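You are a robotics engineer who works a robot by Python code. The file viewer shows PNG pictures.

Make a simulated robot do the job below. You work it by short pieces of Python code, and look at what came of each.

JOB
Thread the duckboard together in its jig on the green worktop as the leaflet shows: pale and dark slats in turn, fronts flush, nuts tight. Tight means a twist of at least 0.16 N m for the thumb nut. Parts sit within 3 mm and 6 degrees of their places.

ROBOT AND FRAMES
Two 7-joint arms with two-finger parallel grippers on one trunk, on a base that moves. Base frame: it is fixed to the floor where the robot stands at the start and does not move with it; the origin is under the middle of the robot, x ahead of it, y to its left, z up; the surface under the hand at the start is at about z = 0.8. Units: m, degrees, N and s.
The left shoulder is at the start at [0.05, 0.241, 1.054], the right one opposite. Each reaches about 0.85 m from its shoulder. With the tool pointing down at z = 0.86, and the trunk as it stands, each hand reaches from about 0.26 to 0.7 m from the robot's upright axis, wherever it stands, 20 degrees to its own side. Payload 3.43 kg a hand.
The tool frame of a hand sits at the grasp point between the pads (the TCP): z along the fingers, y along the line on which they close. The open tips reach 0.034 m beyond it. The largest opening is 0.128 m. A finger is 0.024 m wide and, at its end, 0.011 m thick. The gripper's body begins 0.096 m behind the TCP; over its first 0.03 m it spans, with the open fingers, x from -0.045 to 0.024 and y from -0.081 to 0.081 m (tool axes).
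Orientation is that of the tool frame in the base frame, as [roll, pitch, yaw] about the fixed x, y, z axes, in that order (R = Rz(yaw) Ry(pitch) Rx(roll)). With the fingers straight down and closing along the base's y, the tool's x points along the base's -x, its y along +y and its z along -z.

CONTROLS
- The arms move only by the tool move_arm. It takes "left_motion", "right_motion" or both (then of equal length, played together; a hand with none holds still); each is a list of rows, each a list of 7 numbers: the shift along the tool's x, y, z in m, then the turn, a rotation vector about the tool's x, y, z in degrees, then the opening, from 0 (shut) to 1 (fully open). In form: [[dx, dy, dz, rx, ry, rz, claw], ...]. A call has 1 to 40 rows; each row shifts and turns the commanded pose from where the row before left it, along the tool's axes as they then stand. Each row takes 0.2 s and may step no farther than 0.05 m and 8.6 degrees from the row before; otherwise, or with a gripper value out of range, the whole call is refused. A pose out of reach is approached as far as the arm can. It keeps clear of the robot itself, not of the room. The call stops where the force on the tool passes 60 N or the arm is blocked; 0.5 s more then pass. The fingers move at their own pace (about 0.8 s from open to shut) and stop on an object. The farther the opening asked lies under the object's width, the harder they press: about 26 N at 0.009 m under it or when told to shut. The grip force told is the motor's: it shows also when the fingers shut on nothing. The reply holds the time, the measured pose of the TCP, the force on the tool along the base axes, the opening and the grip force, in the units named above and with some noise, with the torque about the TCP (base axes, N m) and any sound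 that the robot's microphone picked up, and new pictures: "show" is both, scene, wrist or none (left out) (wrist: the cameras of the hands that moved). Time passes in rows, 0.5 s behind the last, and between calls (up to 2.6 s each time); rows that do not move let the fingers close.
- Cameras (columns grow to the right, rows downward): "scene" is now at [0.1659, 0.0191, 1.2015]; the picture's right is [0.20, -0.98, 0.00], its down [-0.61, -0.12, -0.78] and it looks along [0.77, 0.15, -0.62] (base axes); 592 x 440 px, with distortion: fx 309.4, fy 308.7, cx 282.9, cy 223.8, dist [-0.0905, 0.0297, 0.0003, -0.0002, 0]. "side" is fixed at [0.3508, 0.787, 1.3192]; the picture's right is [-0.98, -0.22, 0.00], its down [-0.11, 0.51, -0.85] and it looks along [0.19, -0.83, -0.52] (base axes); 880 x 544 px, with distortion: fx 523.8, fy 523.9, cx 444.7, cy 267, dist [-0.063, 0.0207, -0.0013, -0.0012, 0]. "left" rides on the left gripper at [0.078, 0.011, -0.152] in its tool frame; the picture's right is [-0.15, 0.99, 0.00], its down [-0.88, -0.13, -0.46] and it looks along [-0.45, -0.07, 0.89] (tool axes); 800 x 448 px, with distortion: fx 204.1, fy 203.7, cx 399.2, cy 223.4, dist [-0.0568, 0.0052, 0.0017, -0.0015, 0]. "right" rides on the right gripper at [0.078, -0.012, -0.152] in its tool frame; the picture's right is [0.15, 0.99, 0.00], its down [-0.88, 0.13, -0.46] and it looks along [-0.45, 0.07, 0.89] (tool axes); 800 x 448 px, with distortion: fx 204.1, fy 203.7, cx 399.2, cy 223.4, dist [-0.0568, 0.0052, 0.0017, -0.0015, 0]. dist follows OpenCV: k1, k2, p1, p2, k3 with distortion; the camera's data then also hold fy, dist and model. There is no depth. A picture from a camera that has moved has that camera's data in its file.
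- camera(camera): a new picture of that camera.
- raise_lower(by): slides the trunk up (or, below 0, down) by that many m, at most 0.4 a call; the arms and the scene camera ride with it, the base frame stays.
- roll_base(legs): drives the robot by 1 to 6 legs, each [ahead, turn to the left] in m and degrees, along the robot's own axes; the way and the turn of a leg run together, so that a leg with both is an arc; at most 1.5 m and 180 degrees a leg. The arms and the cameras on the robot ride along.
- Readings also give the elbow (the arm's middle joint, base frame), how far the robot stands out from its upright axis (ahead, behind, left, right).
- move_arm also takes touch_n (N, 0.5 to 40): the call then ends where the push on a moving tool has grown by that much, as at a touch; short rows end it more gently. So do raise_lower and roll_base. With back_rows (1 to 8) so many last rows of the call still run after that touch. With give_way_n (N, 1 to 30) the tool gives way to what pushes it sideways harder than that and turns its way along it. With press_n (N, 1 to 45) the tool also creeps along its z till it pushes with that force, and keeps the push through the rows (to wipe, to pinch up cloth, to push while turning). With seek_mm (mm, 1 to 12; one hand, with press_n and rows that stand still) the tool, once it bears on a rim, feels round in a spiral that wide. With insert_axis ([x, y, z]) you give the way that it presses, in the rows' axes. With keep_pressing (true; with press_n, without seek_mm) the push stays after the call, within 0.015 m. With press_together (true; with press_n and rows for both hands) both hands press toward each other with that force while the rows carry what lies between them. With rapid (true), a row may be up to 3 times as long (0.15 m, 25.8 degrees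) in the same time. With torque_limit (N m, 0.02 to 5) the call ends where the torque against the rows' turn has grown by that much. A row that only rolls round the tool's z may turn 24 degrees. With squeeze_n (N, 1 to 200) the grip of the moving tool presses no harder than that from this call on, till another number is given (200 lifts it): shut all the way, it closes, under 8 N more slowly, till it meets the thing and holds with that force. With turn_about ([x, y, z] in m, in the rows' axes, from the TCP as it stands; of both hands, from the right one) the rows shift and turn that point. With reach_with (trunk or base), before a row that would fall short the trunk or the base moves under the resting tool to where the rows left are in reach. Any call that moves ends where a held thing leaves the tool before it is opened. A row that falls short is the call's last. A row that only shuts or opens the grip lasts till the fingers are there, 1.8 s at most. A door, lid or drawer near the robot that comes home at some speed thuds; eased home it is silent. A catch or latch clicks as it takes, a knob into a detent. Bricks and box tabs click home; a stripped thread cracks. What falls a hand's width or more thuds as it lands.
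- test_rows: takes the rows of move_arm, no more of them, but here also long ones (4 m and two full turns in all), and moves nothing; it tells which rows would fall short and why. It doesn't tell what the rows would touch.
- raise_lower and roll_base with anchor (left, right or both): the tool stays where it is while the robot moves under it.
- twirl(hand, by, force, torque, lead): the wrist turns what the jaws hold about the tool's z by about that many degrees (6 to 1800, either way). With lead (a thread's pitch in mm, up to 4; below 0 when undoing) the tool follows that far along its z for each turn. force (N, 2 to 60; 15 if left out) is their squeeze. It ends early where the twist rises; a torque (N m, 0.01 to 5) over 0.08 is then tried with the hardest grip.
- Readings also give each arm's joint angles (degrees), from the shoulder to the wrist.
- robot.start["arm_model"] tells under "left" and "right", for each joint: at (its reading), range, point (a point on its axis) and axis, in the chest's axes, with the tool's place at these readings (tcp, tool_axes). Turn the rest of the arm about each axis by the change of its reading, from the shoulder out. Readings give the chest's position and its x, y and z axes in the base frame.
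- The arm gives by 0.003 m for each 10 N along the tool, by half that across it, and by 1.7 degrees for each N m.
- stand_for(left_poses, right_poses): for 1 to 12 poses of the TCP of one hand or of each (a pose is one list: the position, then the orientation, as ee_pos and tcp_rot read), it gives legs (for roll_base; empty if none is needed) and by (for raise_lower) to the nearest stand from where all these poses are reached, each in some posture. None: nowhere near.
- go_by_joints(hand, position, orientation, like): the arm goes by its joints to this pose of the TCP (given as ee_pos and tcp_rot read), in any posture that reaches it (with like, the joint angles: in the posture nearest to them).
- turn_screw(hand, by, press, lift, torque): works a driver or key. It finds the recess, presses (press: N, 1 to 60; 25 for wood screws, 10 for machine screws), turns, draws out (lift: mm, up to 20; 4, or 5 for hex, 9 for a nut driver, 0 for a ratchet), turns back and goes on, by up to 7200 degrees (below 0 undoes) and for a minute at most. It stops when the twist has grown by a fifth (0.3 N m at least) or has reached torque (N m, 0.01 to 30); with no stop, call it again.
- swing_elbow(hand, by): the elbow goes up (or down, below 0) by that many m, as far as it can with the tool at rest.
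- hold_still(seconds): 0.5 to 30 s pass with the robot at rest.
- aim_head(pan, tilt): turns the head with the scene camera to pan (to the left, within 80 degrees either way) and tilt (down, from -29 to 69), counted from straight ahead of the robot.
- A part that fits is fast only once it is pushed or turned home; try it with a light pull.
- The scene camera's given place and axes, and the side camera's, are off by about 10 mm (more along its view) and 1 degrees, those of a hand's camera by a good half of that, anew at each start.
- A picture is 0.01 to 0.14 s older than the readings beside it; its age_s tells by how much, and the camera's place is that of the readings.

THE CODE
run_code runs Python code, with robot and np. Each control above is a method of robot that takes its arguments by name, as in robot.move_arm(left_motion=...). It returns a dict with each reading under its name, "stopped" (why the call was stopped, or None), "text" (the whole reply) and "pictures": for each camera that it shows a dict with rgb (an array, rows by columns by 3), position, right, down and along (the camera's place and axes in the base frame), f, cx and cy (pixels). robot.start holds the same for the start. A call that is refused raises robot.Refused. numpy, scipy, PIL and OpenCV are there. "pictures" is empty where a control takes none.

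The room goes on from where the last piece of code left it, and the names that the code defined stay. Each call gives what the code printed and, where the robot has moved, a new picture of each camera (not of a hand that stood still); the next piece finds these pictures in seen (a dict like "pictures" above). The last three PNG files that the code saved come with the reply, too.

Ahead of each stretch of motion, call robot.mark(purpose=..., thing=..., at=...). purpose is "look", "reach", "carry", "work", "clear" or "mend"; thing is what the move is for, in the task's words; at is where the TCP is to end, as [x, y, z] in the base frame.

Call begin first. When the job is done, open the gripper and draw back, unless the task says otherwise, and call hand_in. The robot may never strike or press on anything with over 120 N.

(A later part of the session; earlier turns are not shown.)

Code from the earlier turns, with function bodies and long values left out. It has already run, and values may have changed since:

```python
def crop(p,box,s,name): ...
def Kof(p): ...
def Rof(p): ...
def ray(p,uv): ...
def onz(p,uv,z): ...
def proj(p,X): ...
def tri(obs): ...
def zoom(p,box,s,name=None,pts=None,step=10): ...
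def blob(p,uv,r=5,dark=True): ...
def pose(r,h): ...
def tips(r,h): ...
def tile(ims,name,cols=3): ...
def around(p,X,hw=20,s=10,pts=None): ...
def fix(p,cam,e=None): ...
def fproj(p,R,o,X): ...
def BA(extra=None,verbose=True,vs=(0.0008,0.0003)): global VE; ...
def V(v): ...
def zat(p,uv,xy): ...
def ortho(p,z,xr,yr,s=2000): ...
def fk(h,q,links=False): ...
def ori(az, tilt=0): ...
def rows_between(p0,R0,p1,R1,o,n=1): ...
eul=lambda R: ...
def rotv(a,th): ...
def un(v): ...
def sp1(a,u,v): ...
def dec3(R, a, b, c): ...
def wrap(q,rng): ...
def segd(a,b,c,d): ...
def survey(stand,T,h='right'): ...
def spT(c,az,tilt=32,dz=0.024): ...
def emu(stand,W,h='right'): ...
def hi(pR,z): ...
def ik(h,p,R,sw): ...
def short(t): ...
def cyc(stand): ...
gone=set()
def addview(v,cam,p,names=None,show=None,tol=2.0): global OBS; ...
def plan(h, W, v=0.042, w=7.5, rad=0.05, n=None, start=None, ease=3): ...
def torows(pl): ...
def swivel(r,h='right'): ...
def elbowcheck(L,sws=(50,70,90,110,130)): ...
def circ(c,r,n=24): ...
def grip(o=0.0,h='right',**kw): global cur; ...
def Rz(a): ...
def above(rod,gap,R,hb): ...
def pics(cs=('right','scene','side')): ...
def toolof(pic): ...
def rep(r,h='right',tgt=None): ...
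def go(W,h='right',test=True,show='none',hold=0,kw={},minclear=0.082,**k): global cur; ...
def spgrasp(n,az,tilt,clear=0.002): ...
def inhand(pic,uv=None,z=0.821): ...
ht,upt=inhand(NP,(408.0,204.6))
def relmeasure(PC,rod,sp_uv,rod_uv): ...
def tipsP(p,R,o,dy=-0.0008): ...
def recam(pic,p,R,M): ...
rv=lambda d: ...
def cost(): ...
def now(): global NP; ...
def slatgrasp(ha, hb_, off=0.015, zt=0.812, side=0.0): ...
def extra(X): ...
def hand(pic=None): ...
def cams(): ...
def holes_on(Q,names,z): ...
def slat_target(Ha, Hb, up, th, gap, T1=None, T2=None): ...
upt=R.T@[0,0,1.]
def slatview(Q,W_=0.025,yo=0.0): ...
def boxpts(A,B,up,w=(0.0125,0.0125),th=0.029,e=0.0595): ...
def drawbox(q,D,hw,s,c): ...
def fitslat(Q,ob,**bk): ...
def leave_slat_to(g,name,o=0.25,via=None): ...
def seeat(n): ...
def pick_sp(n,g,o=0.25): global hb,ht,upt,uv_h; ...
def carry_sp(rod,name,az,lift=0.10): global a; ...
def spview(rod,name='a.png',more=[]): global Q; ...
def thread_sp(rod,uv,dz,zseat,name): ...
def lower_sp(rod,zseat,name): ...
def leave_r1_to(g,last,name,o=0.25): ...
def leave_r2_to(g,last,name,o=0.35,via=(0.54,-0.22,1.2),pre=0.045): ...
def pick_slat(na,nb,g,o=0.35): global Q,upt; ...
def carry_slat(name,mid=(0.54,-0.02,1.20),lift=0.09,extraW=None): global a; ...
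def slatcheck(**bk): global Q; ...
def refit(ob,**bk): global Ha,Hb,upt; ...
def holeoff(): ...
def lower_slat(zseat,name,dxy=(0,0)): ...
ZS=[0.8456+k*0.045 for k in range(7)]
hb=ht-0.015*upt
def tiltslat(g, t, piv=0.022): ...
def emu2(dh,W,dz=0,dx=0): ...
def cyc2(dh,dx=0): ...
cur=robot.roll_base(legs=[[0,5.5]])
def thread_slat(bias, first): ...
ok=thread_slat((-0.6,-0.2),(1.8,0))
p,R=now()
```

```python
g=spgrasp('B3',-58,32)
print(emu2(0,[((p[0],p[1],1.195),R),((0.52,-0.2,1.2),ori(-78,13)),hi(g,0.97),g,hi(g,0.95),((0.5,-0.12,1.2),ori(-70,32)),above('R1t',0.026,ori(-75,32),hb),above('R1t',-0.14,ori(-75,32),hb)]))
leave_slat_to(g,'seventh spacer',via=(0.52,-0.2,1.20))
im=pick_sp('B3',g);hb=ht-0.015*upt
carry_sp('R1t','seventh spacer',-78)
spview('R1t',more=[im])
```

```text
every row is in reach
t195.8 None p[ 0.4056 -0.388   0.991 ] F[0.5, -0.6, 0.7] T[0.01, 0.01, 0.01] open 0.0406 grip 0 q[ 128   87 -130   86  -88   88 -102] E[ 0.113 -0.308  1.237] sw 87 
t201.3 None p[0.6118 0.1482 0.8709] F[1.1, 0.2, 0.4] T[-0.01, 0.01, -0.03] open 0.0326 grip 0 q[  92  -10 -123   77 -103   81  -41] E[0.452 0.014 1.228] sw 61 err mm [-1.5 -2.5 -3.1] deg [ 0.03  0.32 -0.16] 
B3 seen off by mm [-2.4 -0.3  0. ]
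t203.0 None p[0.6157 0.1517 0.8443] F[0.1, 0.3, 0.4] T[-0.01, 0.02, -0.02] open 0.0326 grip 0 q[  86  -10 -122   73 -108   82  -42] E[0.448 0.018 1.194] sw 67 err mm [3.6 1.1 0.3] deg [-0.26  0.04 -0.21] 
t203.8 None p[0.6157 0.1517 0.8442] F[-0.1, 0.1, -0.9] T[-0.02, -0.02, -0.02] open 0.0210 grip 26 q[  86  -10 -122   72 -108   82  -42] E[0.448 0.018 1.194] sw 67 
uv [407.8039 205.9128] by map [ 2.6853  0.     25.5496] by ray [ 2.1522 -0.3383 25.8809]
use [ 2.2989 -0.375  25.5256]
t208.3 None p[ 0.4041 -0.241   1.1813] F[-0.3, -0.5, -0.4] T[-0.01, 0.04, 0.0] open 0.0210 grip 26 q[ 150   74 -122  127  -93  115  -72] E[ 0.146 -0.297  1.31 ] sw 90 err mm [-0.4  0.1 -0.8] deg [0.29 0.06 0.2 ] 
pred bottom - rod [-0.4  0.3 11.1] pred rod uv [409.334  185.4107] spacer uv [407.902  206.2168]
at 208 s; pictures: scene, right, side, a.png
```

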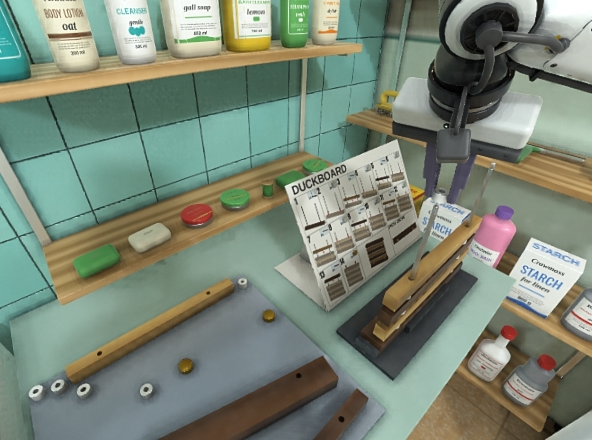

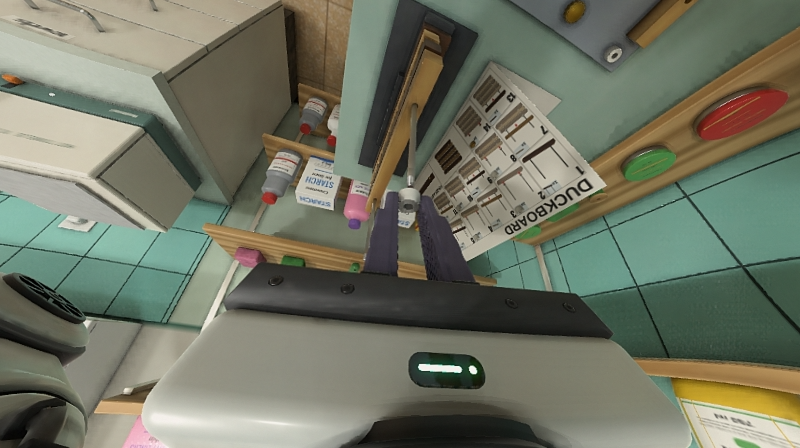

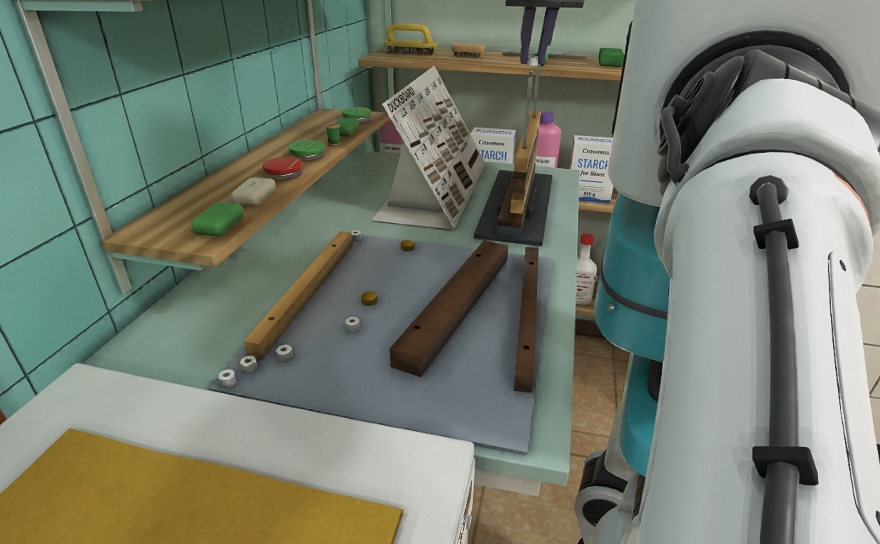

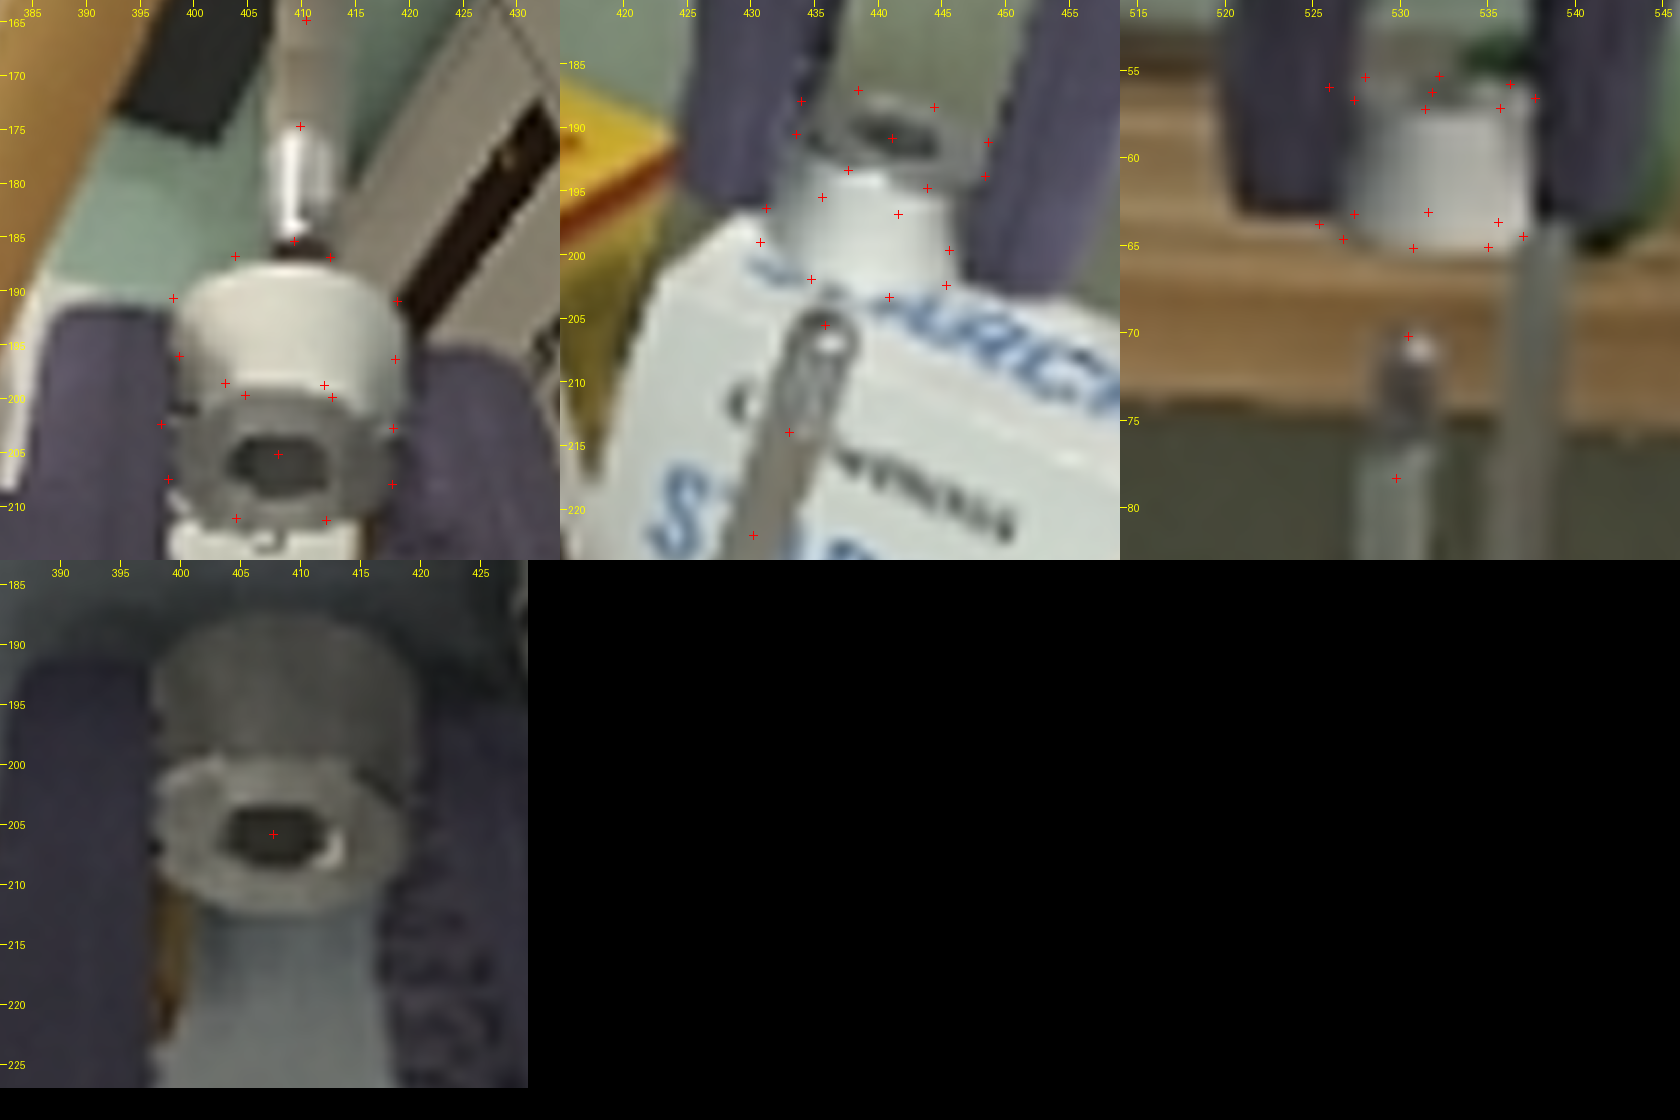

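```python
ok=thread_sp('R1t',(409.9,186.4),0.0003,ZS[3],'seventh spacer')
if ok:
    g=spgrasp('B2',-35,32)
    leave_r1_to(g,'seventh spacer','eighth spacer')
    im=pick_sp('B2',g);hb=ht-0.015*upt
    carry_sp('R2t','eighth spacer',-80)
    spview('R2t',more=[im])
```

```text
correction [ 1.4 -1.1  0. ] gap 0.010823687478515476
t210.3 None p[ 0.4049 -0.2411  1.1511] F[-0.8, 3.8, 1.3] T[0.06, 0.04, 0.0] open 0.0210 grip 25 q[ 147   77 -124  130  -97  113  -70] E[ 0.143 -0.302  1.294] sw 90 err mm [-0.6  1.   0.6] deg [ 0.2   0.04 -0.1 ] 
t212.3 None p[ 0.4044 -0.242   1.0212] F[-1.1, 5.3, 1.1] T[0.1, -0.02, -0.01] open 0.0210 grip 26 q[ 126   81 -129  136 -117  100  -60] E[ 0.143 -0.306  1.254] sw 84 err mm [ 0.2 -0.9 -0.8] deg [ 0.13 -0.15  0.11] 
spacer at [ 0.4066 -0.2532  0.9833]
t213.4 None p[ 0.4066 -0.2442  1.0208] F[0.5, 0.0, 0.2] T[-0.02, 0.01, 0.0] open 0.0316 grip 0 q[ 126   81 -129  136 -117  100  -60] E[ 0.145 -0.307  1.254] sw 84 
t217.2 None p[0.6151 0.1849 0.87  ] F[-0.1, -0.6, -0.4] T[-0.01, -0.01, 0.02] open 0.0316 grip 0 q[  90   -8 -119   84 -116   79  -54] E[0.451 0.006 1.214] sw 67 err mm [-1.5 -1.9 -4. ] deg [-0.66  0.09 -0.17] 
B2 seen off by mm [-1.3 -1.6  0. ]
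t218.8 None p[0.6178 0.1863 0.844 ] F[-0.6, 0.3, 0.4] T[0.01, -0.04, -0.01] open 0.0316 grip 0 q[  86   -8 -121   81 -118   76  -54] E[0.451 0.007 1.194] sw 69 err mm [1.9 0.3 0. ] deg [ 0.06  0.08 -0.2 ] 
t219.6 None p[0.6174 0.1861 0.8439] F[-0.2, 0.4, 0.0] T[0.04, 0.01, -0.01] open 0.0201 grip 26 q[  87   -8 -121   82 -119   76  -53] E[0.448 0.007 1.2  ] sw 67 
uv [407.6051 206.0596] by map [ 2.5203  0.     25.2571] by ray [ 2.1324 -0.5428 25.5013]
use [ 2.2402 -0.5694 25.2408]
t225.3 None p[ 0.3997 -0.481   1.1823] F[-0.4, 0.0, -0.1] T[-0.02, 0.01, -0.02] open 0.0201 grip 26 q[ 140   87 -114   90 -119  104 -118] E[ 0.112 -0.306  1.248] sw 108 err mm [-2.8  0.2  0.5] deg [-0.01  0.08 -0.15] 
pred bottom - rod [-2.9  0.2 12.5] pred rod uv [411.414  185.0326] spacer uv [407.6495 206.2709]
at 225 s; pictures: scene, right, side, a.png
```

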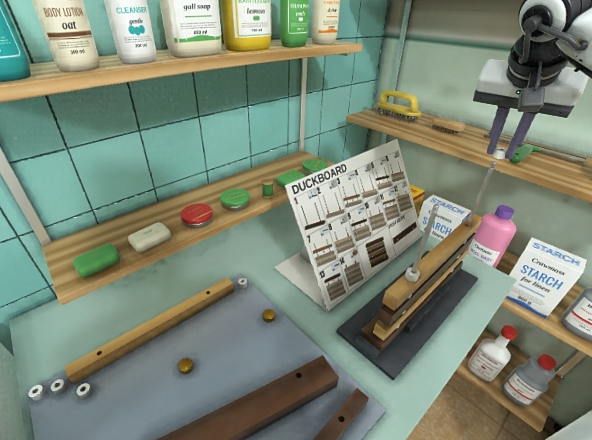

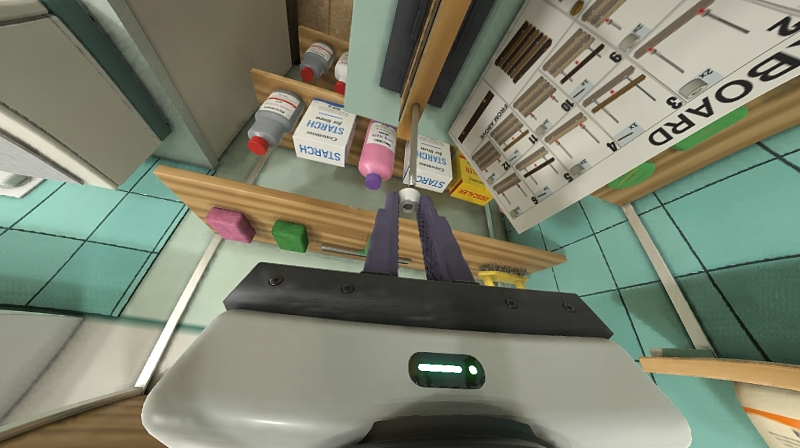

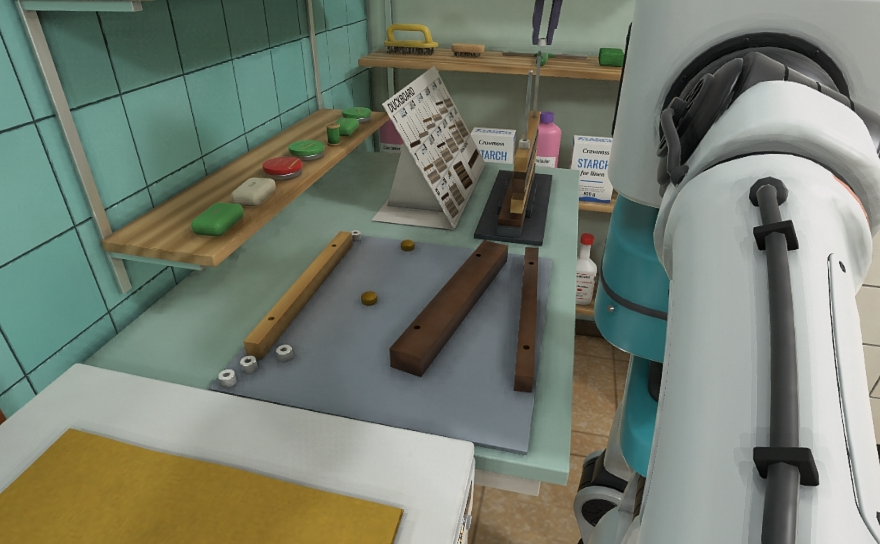

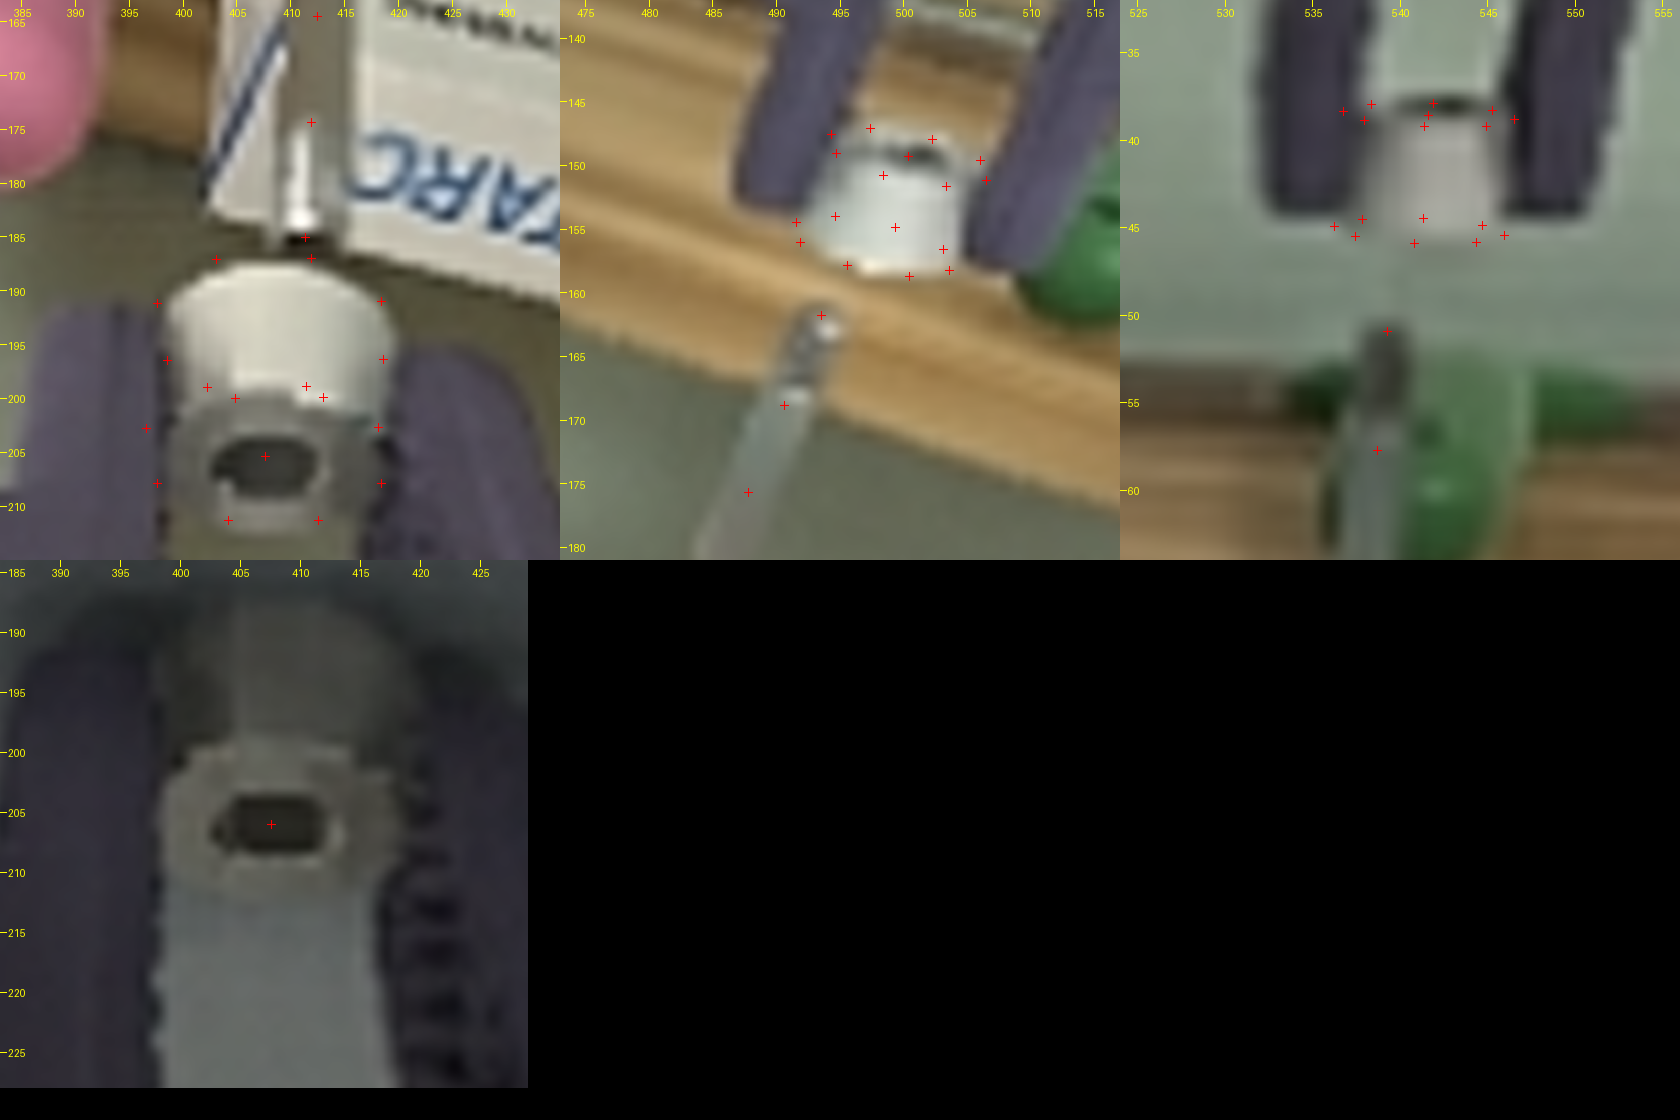

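```python
ok=thread_sp('R2t',(411.3,185.2),-0.0002,ZS[3],'eighth spacer')
g=slatgrasp('D1a','D1b');p,R=now();print(g)
pl=(np.array([0.405,-0.389,1.205]),ori(-90.7))
for via,lift in(((0.50,-0.15,1.2),(0.40,0.05,0.98)),((0.50,-0.15,1.2),(0.44,0.04,1.0))):
    print(emu2(0,[((p[0],p[1]+0.025,1.2),R),(via,ori(-85,10)),(lift,g[1]),hi(g,0.89),g,hi(g,0.89),(lift,g[1]),((0.5,-0.04,1.2),g[1]),pl,hi(pl,1.03)]))
```

```text
correction [ 2.9 -0.7  0. ] gap 0.012740292054002289
t227.5 None p[ 0.4025 -0.4819  1.1489] F[0.1, 0.1, 0.1] T[-0.04, -0.02, -0.02] open 0.0201 grip 26 q[ 137   89 -115   93 -119  100 -115] E[ 0.105 -0.305  1.235] sw 106 err mm [-0.1 -0.2 -0.7] deg [ 0.01 -0.08  0.05] 
t229.4 None p[ 0.4032 -0.4813  1.0218] F[1.5, -2.0, 0.4] T[-0.09, -0.02, 0.01] open 0.0201 grip 26 q[ 123   94 -122   98 -123   83 -105] E[ 0.084 -0.303  1.212] sw 93 err mm [ 1.1 -0.1  0.1] deg [-0.08 -0.1  -0.05] 
spacer at [ 0.4046 -0.4928  0.9842]
(array([0.3588, 0.0665, 0.846 ]), array([[-0.048 ,  0.9988,  0.    ],
       [ 0.9988,  0.048 ,  0.    ],
       [ 0.    ,  0.    , -1.    ]]))
every row is in reach
every row is in reach
at 229 s; pictures: scene, right, side
```

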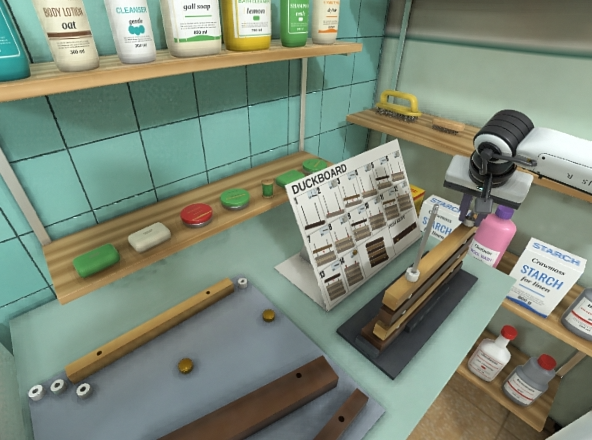

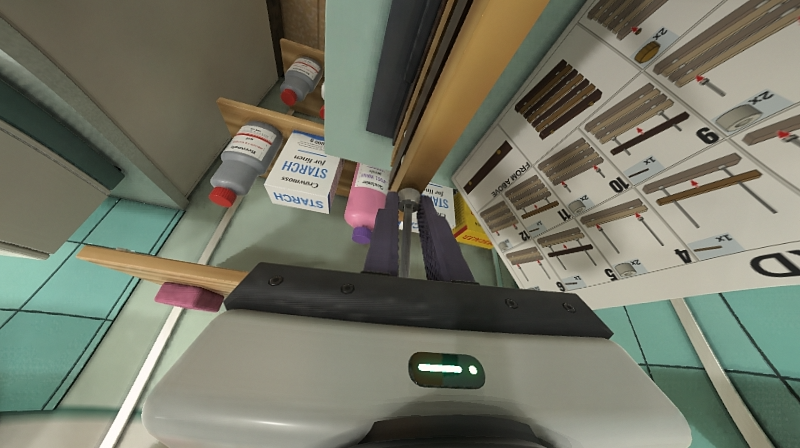

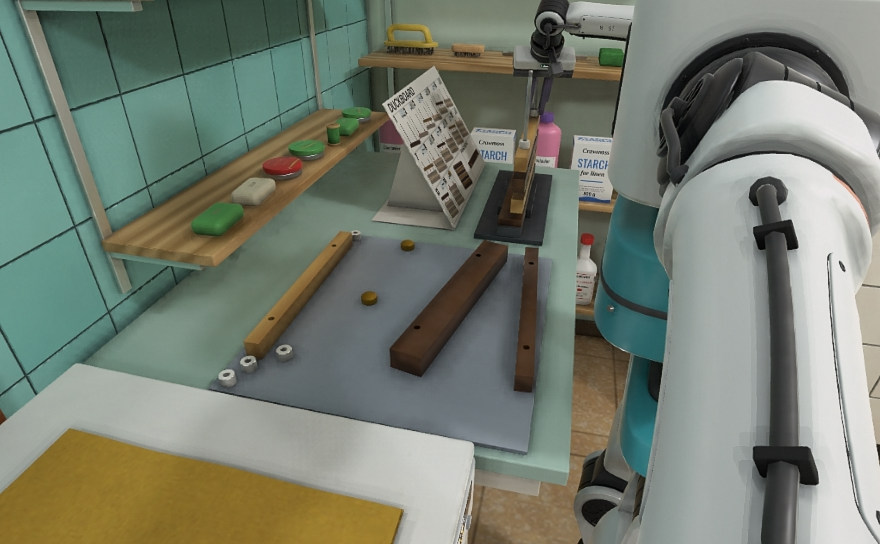

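```python
g=slatgrasp('D1a','D1b',off=0.0,zt=0.8105)
p,R=now()
robot.mark(purpose='clear',thing='eighth spacer',at=[p[0],p[1]+0.025,1.2])
grip(0.27)
robot.mark(purpose='reach',thing='second dark slat',at=list(g[0]))
p,R=now()
go([(p+[-0.003,0.02,0.035],R,0.27,0.02),((p[0],p[1]+0.025,1.2),ori(-81,27),0.3,0.04),((0.49,-0.15,1.2),ori(-85,8),0.35,0.1),((0.385,0.07,0.97),g[1],0.35,0.05),(g[0]+[0,0,0.045],g[1],0.35)],ease=4,hold=1)
pick_slat('D1a','D1b',g)
```

```text
t230.2 None p[ 0.4019 -0.4784  1.0218] F[-0.5, 0.1, 0.0] T[-0.02, 0.01, 0.0] open 0.0351 grip 0 q[ 123   95 -122   98 -123   83 -105] E[ 0.084 -0.303  1.212] sw 93 
Traceback (most recent call last):
  File "code76", line 8, in <module>
    go([(p+[-0.003,0.02,0.035],R,0.27,0.02),((p[0],p[1]+0.025,1.2),ori(-81,27),0.3,0.04),((0.49,-0.15,1.2),ori(-85,8),0.35,0.1),((0.385,0.07,0.97),g[1],0.35,0.05),(g[0]+[0,0,0.045],g[1],0.35)],ease=4,hold=1)
    ~~^^^^^^^^^^^^^^^^^^^^^^^^^^^^^^^^^^^^^^^^^^^^^^^^^^^^^^^^^^^^^^^^^^^^^^^^^^^^^^^^^^^^^^^^^^^^^^^^^^^^^^^^^^^^^^^^^^^^^^^^^^^^^^^^^^^^^^^^^^^^^^^^^^^^^^^^^^^^^^^^^^^^^^^^^^^^^^^^^^^^^^^^^^^^^^^^^^^^^^^^^
  File "code33", line 18, in go
    if min(ec.values())<minclear: raise RuntimeError(str(ec))
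                                  ^^^^^^^^^^^^^^^^^^^^^^^^^^^
RuntimeError: {70: np.float64(0.144), 80: np.float64(0.102), 90: np.float64(0.074), 100: np.float64(0.075)}
at 230 s; pictures: scene, right, side
```

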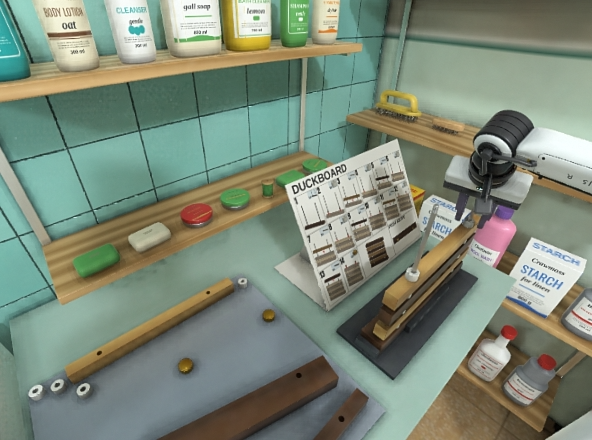

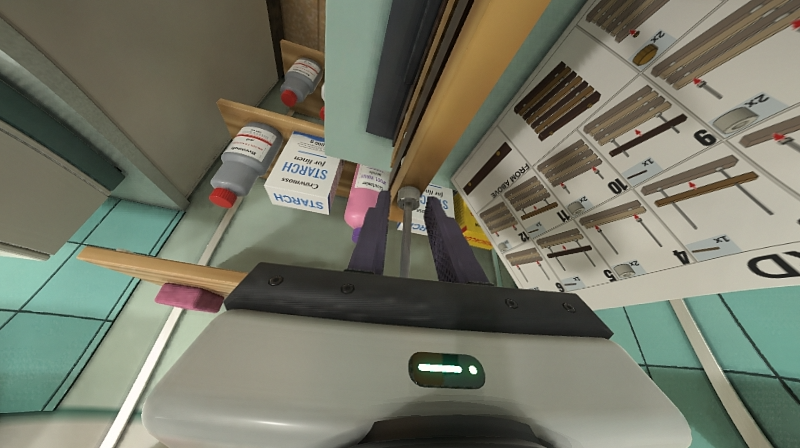

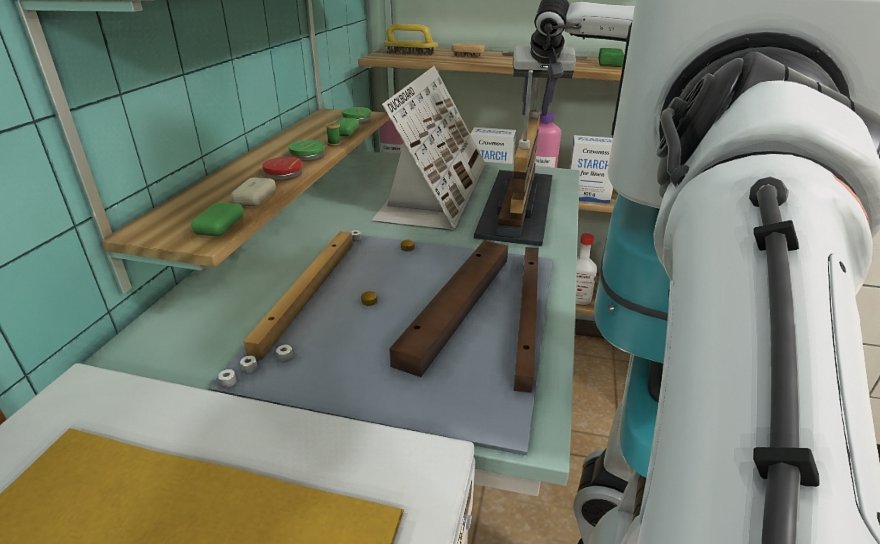

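```python
p,R=now()
go([(p+[-0.003,0.02,0.035],R,0.27,0.02),((p[0],p[1]+0.025,1.2),ori(-81,27),0.3,0.04),((0.49,-0.15,1.2),ori(-85,8),0.35,0.1),((0.385,0.078,0.97),g[1],0.35)],ease=4)
pl=plan('right',[(g[0],g[1],0.35)]);print(elbowcheck(pl[1],(65,70,75,80,85,90)))
```

```text
Traceback (most recent call last):
  File "code77", line 3, in <module>
    go([(p+[-0.003,0.02,0.035],R,0.27,0.02),((p[0],p[1]+0.025,1.2),ori(-81,27),0.3,0.04),((0.49,-0.15,1.2),ori(-85,8),0.35,0.1),((0.385,0.078,0.97),g[1],0.35)],ease=4)
    ~~^^^^^^^^^^^^^^^^^^^^^^^^^^^^^^^^^^^^^^^^^^^^^^^^^^^^^^^^^^^^^^^^^^^^^^^^^^^^^^^^^^^^^^^^^^^^^^^^^^^^^^^^^^^^^^^^^^^^^^^^^^^^^^^^^^^^^^^^^^^^^^^^^^^^^^^^^^^^^^^^^
  File "code33", line 18, in go
    if min(ec.values())<minclear: raise RuntimeError(str(ec))
                                  ^^^^^^^^^^^^^^^^^^^^^^^^^^^
RuntimeError: {70: np.float64(0.19), 80: np.float64(0.144), 90: np.float64(0.102), 100: np.float64(0.074)}
at 230 s; pictures: scene, side
```

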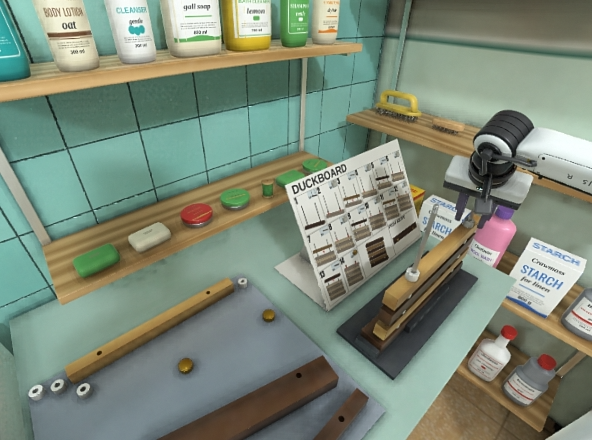

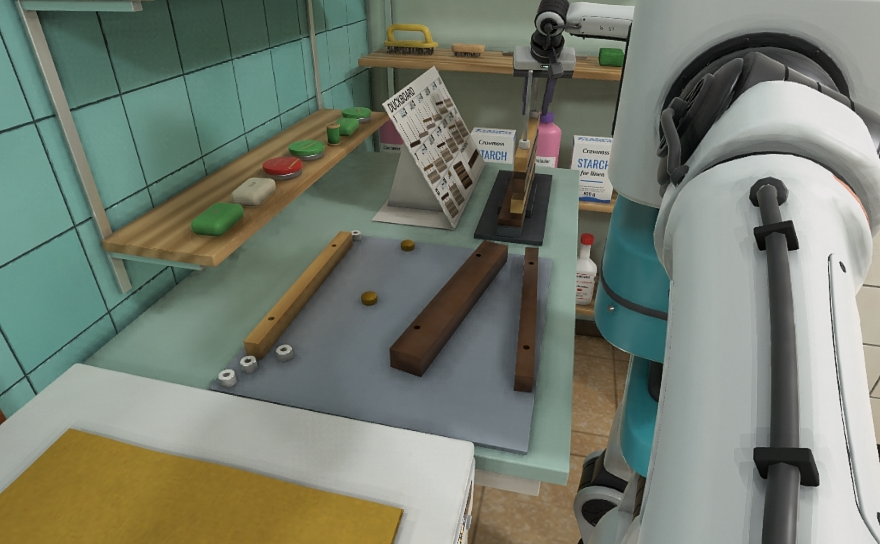

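```python
p,R=now()
go([(p+[-0.003,0.02,0.035],R,0.27,0.02),((p[0],p[1]+0.025,1.2),ori(-81,27),0.3,0.04),((0.49,-0.15,1.2),ori(-85,8),0.35,0.1),((0.385,0.078,0.97),g[1],0.35)],ease=4,minclear=0.07)
pl=plan('right',[(g[0],g[1],0.35)]);print(elbowcheck(pl[1],(65,70,75,80,85,90)))
```

```text
t235.2 None p[0.3854 0.0769 0.9713] F[0.3, -0.2, 0.5] T[-0.03, -0.03, 0.02] open 0.0442 grip 0 q[ 112   35 -116  138  -86   68   -5] E[ 0.356 -0.202  1.32 ] sw 68 err mm [ 0.4 -1.1  1.3] deg [-0.01  0.2   0.15] 
{65: np.float64(0.141), 70: np.float64(0.12), 75: np.float64(0.1), 80: np.float64(0.083), 85: np.float64(0.072), 90: np.float64(0.07)}
at 235 s; pictures: scene, right, side
```

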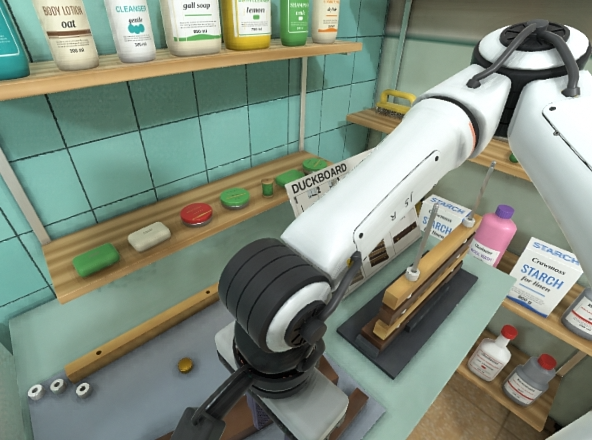

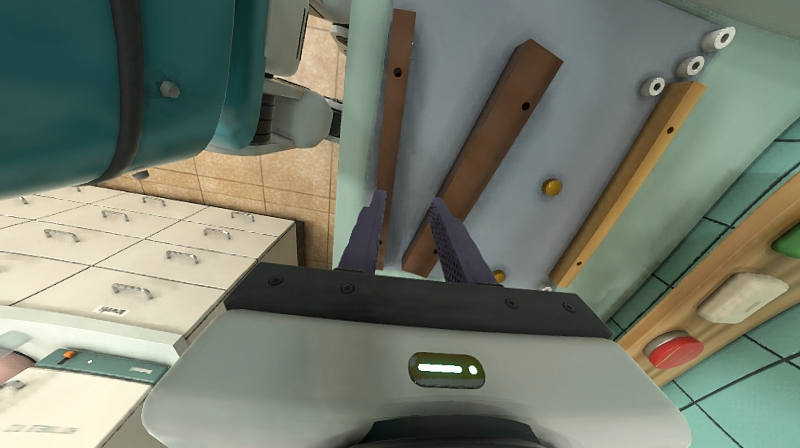

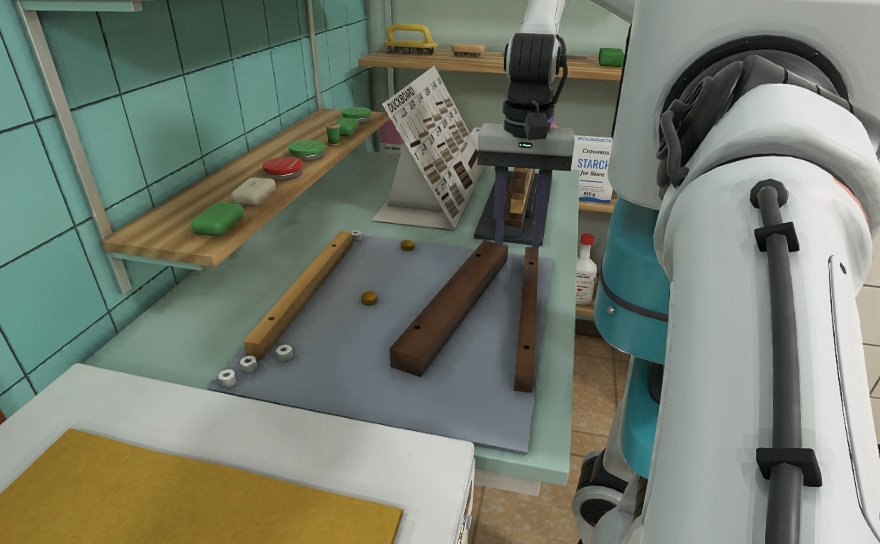

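```python
go0=go
def go(W,**k):
    k.setdefault('minclear',MINCLEAR);return go0(W,**k)
MINCLEAR=0.066
go([(g[0]+[0.002,0,0.07],g[1],0.35,0.03),(g[0]+[0,0,0.04],g[1],0.35)],v=0.03)
assert swivel(cur)[3]<78
pick_slat('D1a','D1b',g)
```

```text
t236.7 None p[0.3614 0.0812 0.883 ] F[-0.7, -0.2, 0.2] T[-0.03, -0.02, -0.01] open 0.0442 grip 0 q[ 100   29 -126  138 -109   63    8] E[ 0.386 -0.183  1.26 ] sw 68 err mm [ 3.3 -0.3 -1.5] deg [ 0.1  -0.1  -0.25] 
D1a pre [-0.1  0.3  0. ]
t238.2 None p[0.3565 0.0812 0.8446] F[0.6, 0.7, -1.0] T[0.02, 0.01, -0.02] open 0.0442 grip 0 q[  93   28 -129  135 -117   62   10] E[ 0.393 -0.174  1.229] sw 69 err mm [-1.6 -0.3  0.1] deg [ 0.1  -0.1  -0.25] 
t239.0 None p[0.3567 0.0813 0.8447] F[0.0, 0.2, 0.1] T[-0.05, 0.02, -0.01] open 0.0247 grip 26 q[  93   28 -129  135 -117   62   10] E[ 0.393 -0.174  1.229] sw 69 
D1a right [436.1  50.7] moved mm [-1.3 -0.3  0. ] tool [120.   -0.5   8.4]
D1a side [526.8 347.1] moved mm [-1.3  0.3  0. ] tool [120.6  -0.4   8.4]
D1b side [531.8 262.8] moved mm [-2.  -0.1  0. ] tool [-120.1   -0.1    8. ]
at 239 s; pictures: scene, right, side
```

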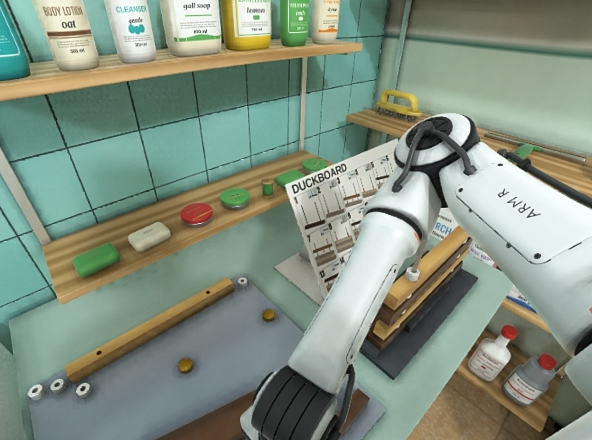

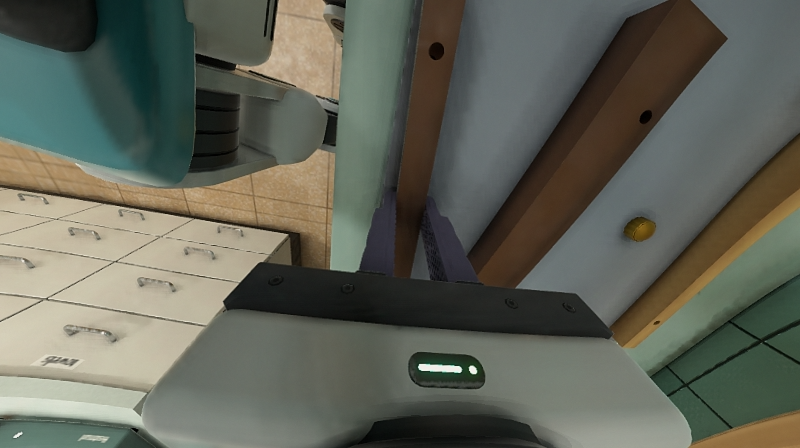

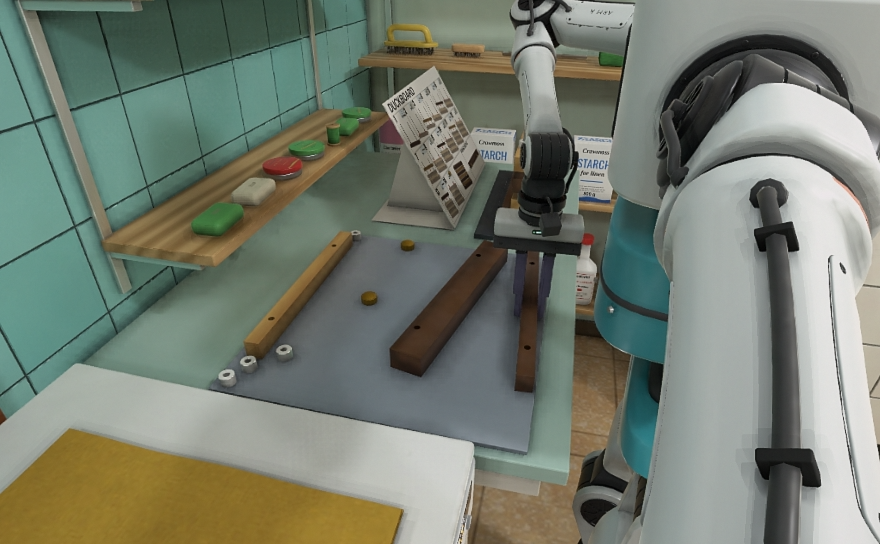

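```python
Ha=np.array([0.1201,-0.0003,0.0084]);Hb=np.array([-0.1200,0.0001,0.0080]);gone.add('D1')
p,R=now()
carry_slat('second dark slat',extraW=[(p+[0.006,0,0.065],R,0,0.03),((0.44,0.06,1.05),ori(-89),0,0.08),((0.485,-0.01,1.205),ori(-90.5),0,0.08)])
slatcheck()
```

```text
t244.1 None p[ 0.4078 -0.3732  1.1852] F[0.4, -0.5, -1.5] T[-0.01, 0.02, 0.01] open 0.0247 grip 26 q[ 147   76 -123   78  -83  114 -101] E[ 0.144 -0.301  1.296] sw 101 err mm [ 3.1 -1.3  2.7] deg [0.01 0.3  0.26] 
hand uv [436.342  50.196] pred [436.3426  50.5812]
a-T1 [ 2.4 -1.3 14.7] b-T2 [ 3.5 -1.3 14.7]
scene hole a off px [0.9308 0.4339]
at 244 s; pictures: scene, right, side, a.png
```

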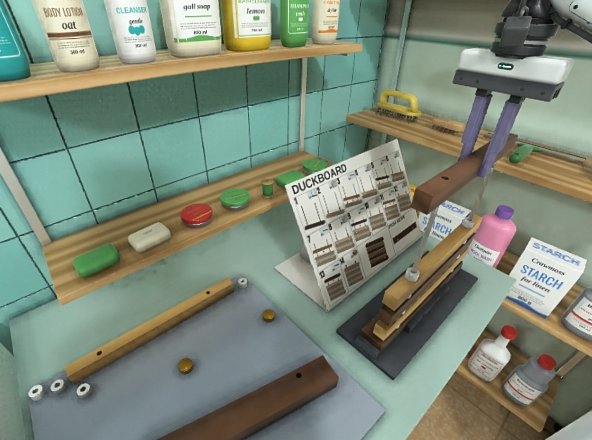

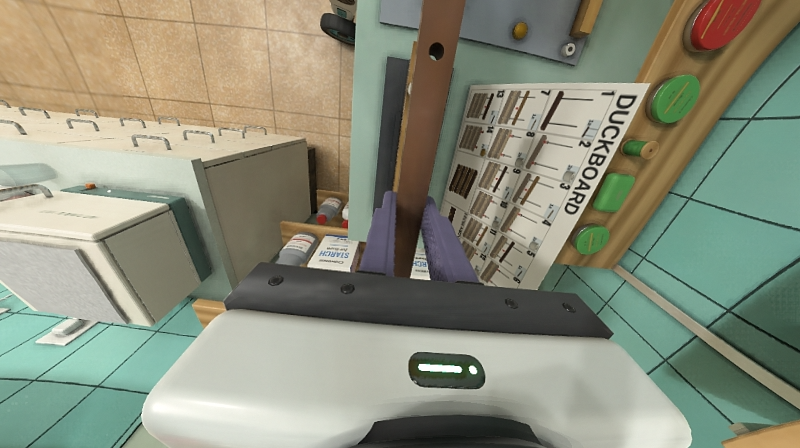

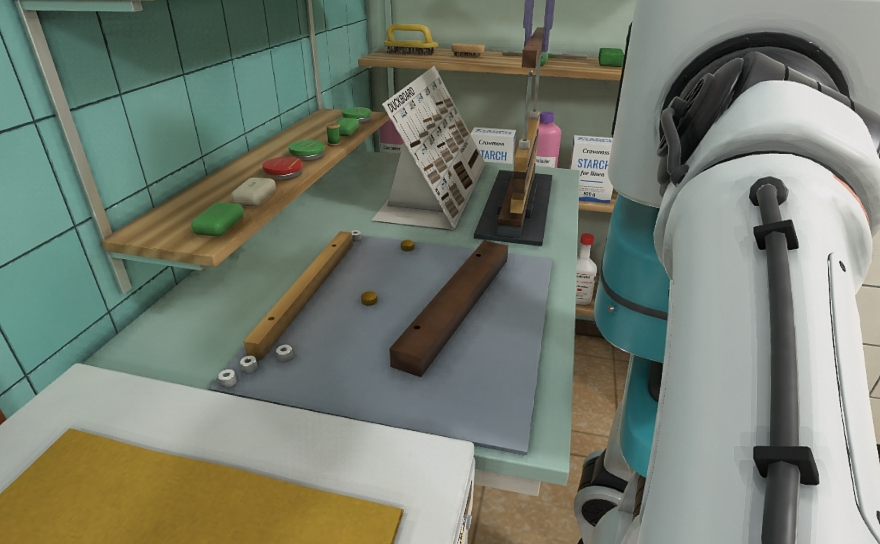

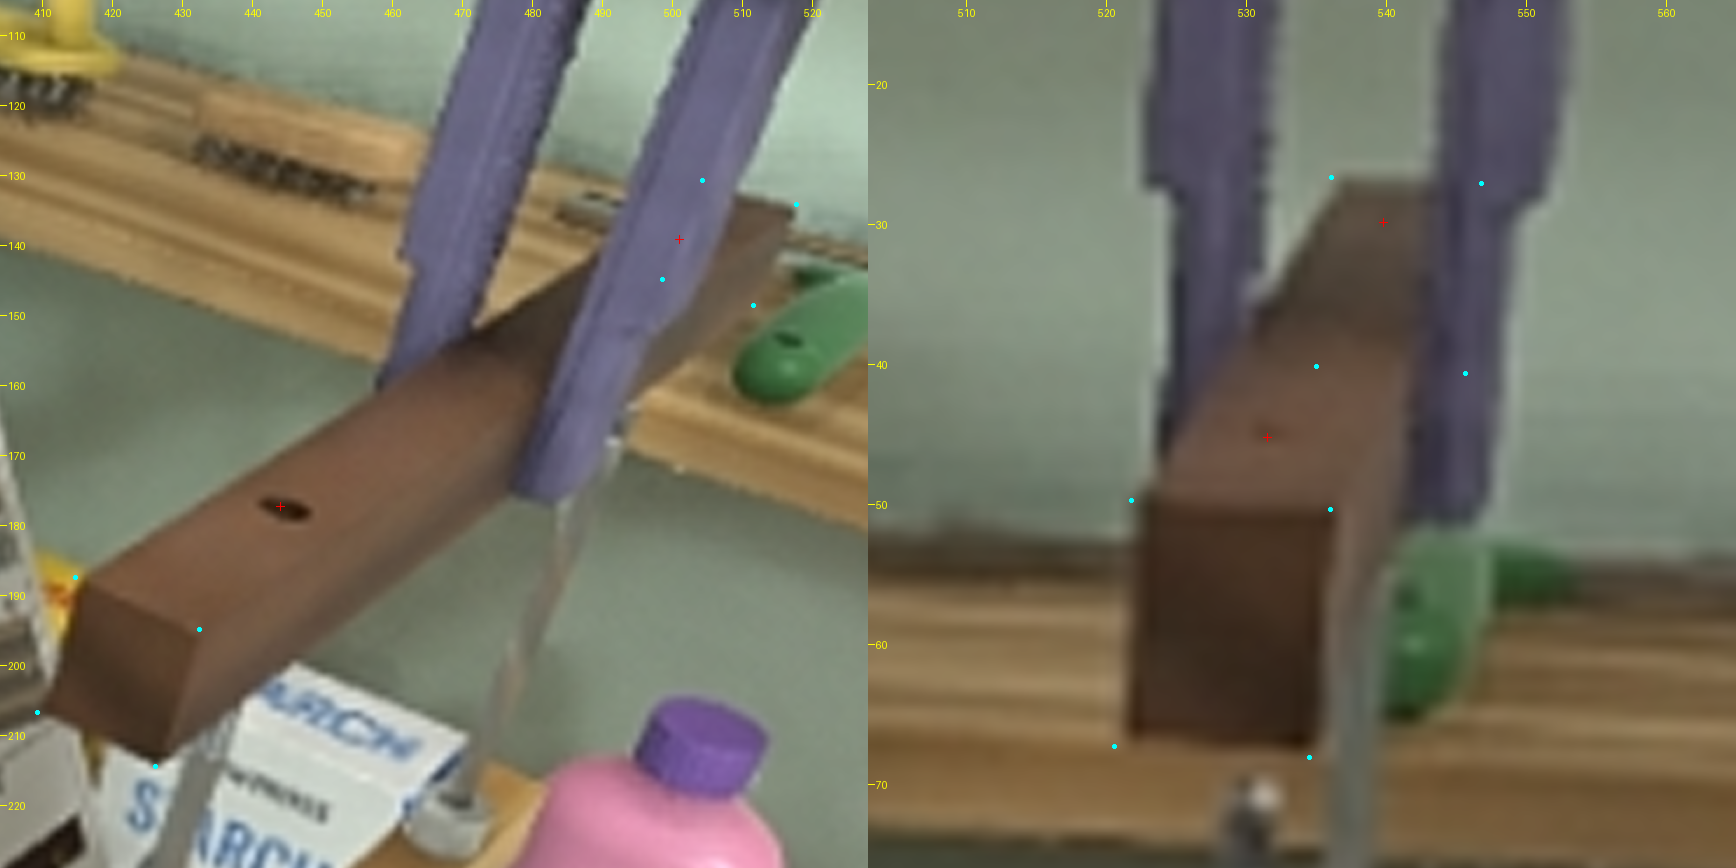

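```python
ok=thread_slat((-0.7,-0.2),(-1.5,0.7))
if ok: lower_slat(ZS[3]+0.015-0.001,'second dark slat',dxy=(0.0006,0))
```

```text
t245.4 None p[ 0.4048 -0.3702  1.1792] F[0.2, 0.6, -1.2] T[0.01, 0.04, 0.01] open 0.0247 grip 26 q[ 147   77 -123   79  -83  114 -100] E[ 0.142 -0.3    1.292] sw 101 err mm [-1.5  2.3  0. ] deg [0. 0. 0.] 
a-T1 [-0.6  1.7  8.7] b-T2 [0.5 1.7 8.7] uv [436.3678  50.1895]
t248.6 None p[ 0.4048 -0.373   1.139 ] F[-1.1, 0.7, -1.6] T[-0.03, 0.01, -0.05] open 0.0247 grip 27 q[ 143   81 -124   83  -85  110  -99] E[ 0.132 -0.305  1.273] sw 100 err mm [-0.6 -1.7  0.5] deg [-0.   -0.    0.08] 
a-T1 [ -0.4  -1.1 -31.5] b-T2 [  0.3  -1.1 -31.5] uv [436.9361  50.0443]
t250.8 None p[ 0.4052 -0.3715  1.0345] F[-0.1, 0.0, -2.1] T[0.01, 0.03, 0.02] open 0.0247 grip 26 q[ 133   88 -126   90  -88   96  -98] E[ 0.112 -0.307  1.237] sw 93 err mm [-0.1  0.4  0.7] deg [ 0.   -0.2  -0.04] 
bottom at [ 0.4067 -0.2514  0.9963] [ 0.4038 -0.4915  0.9963]
at 251 s; pictures: scene, right, side
```

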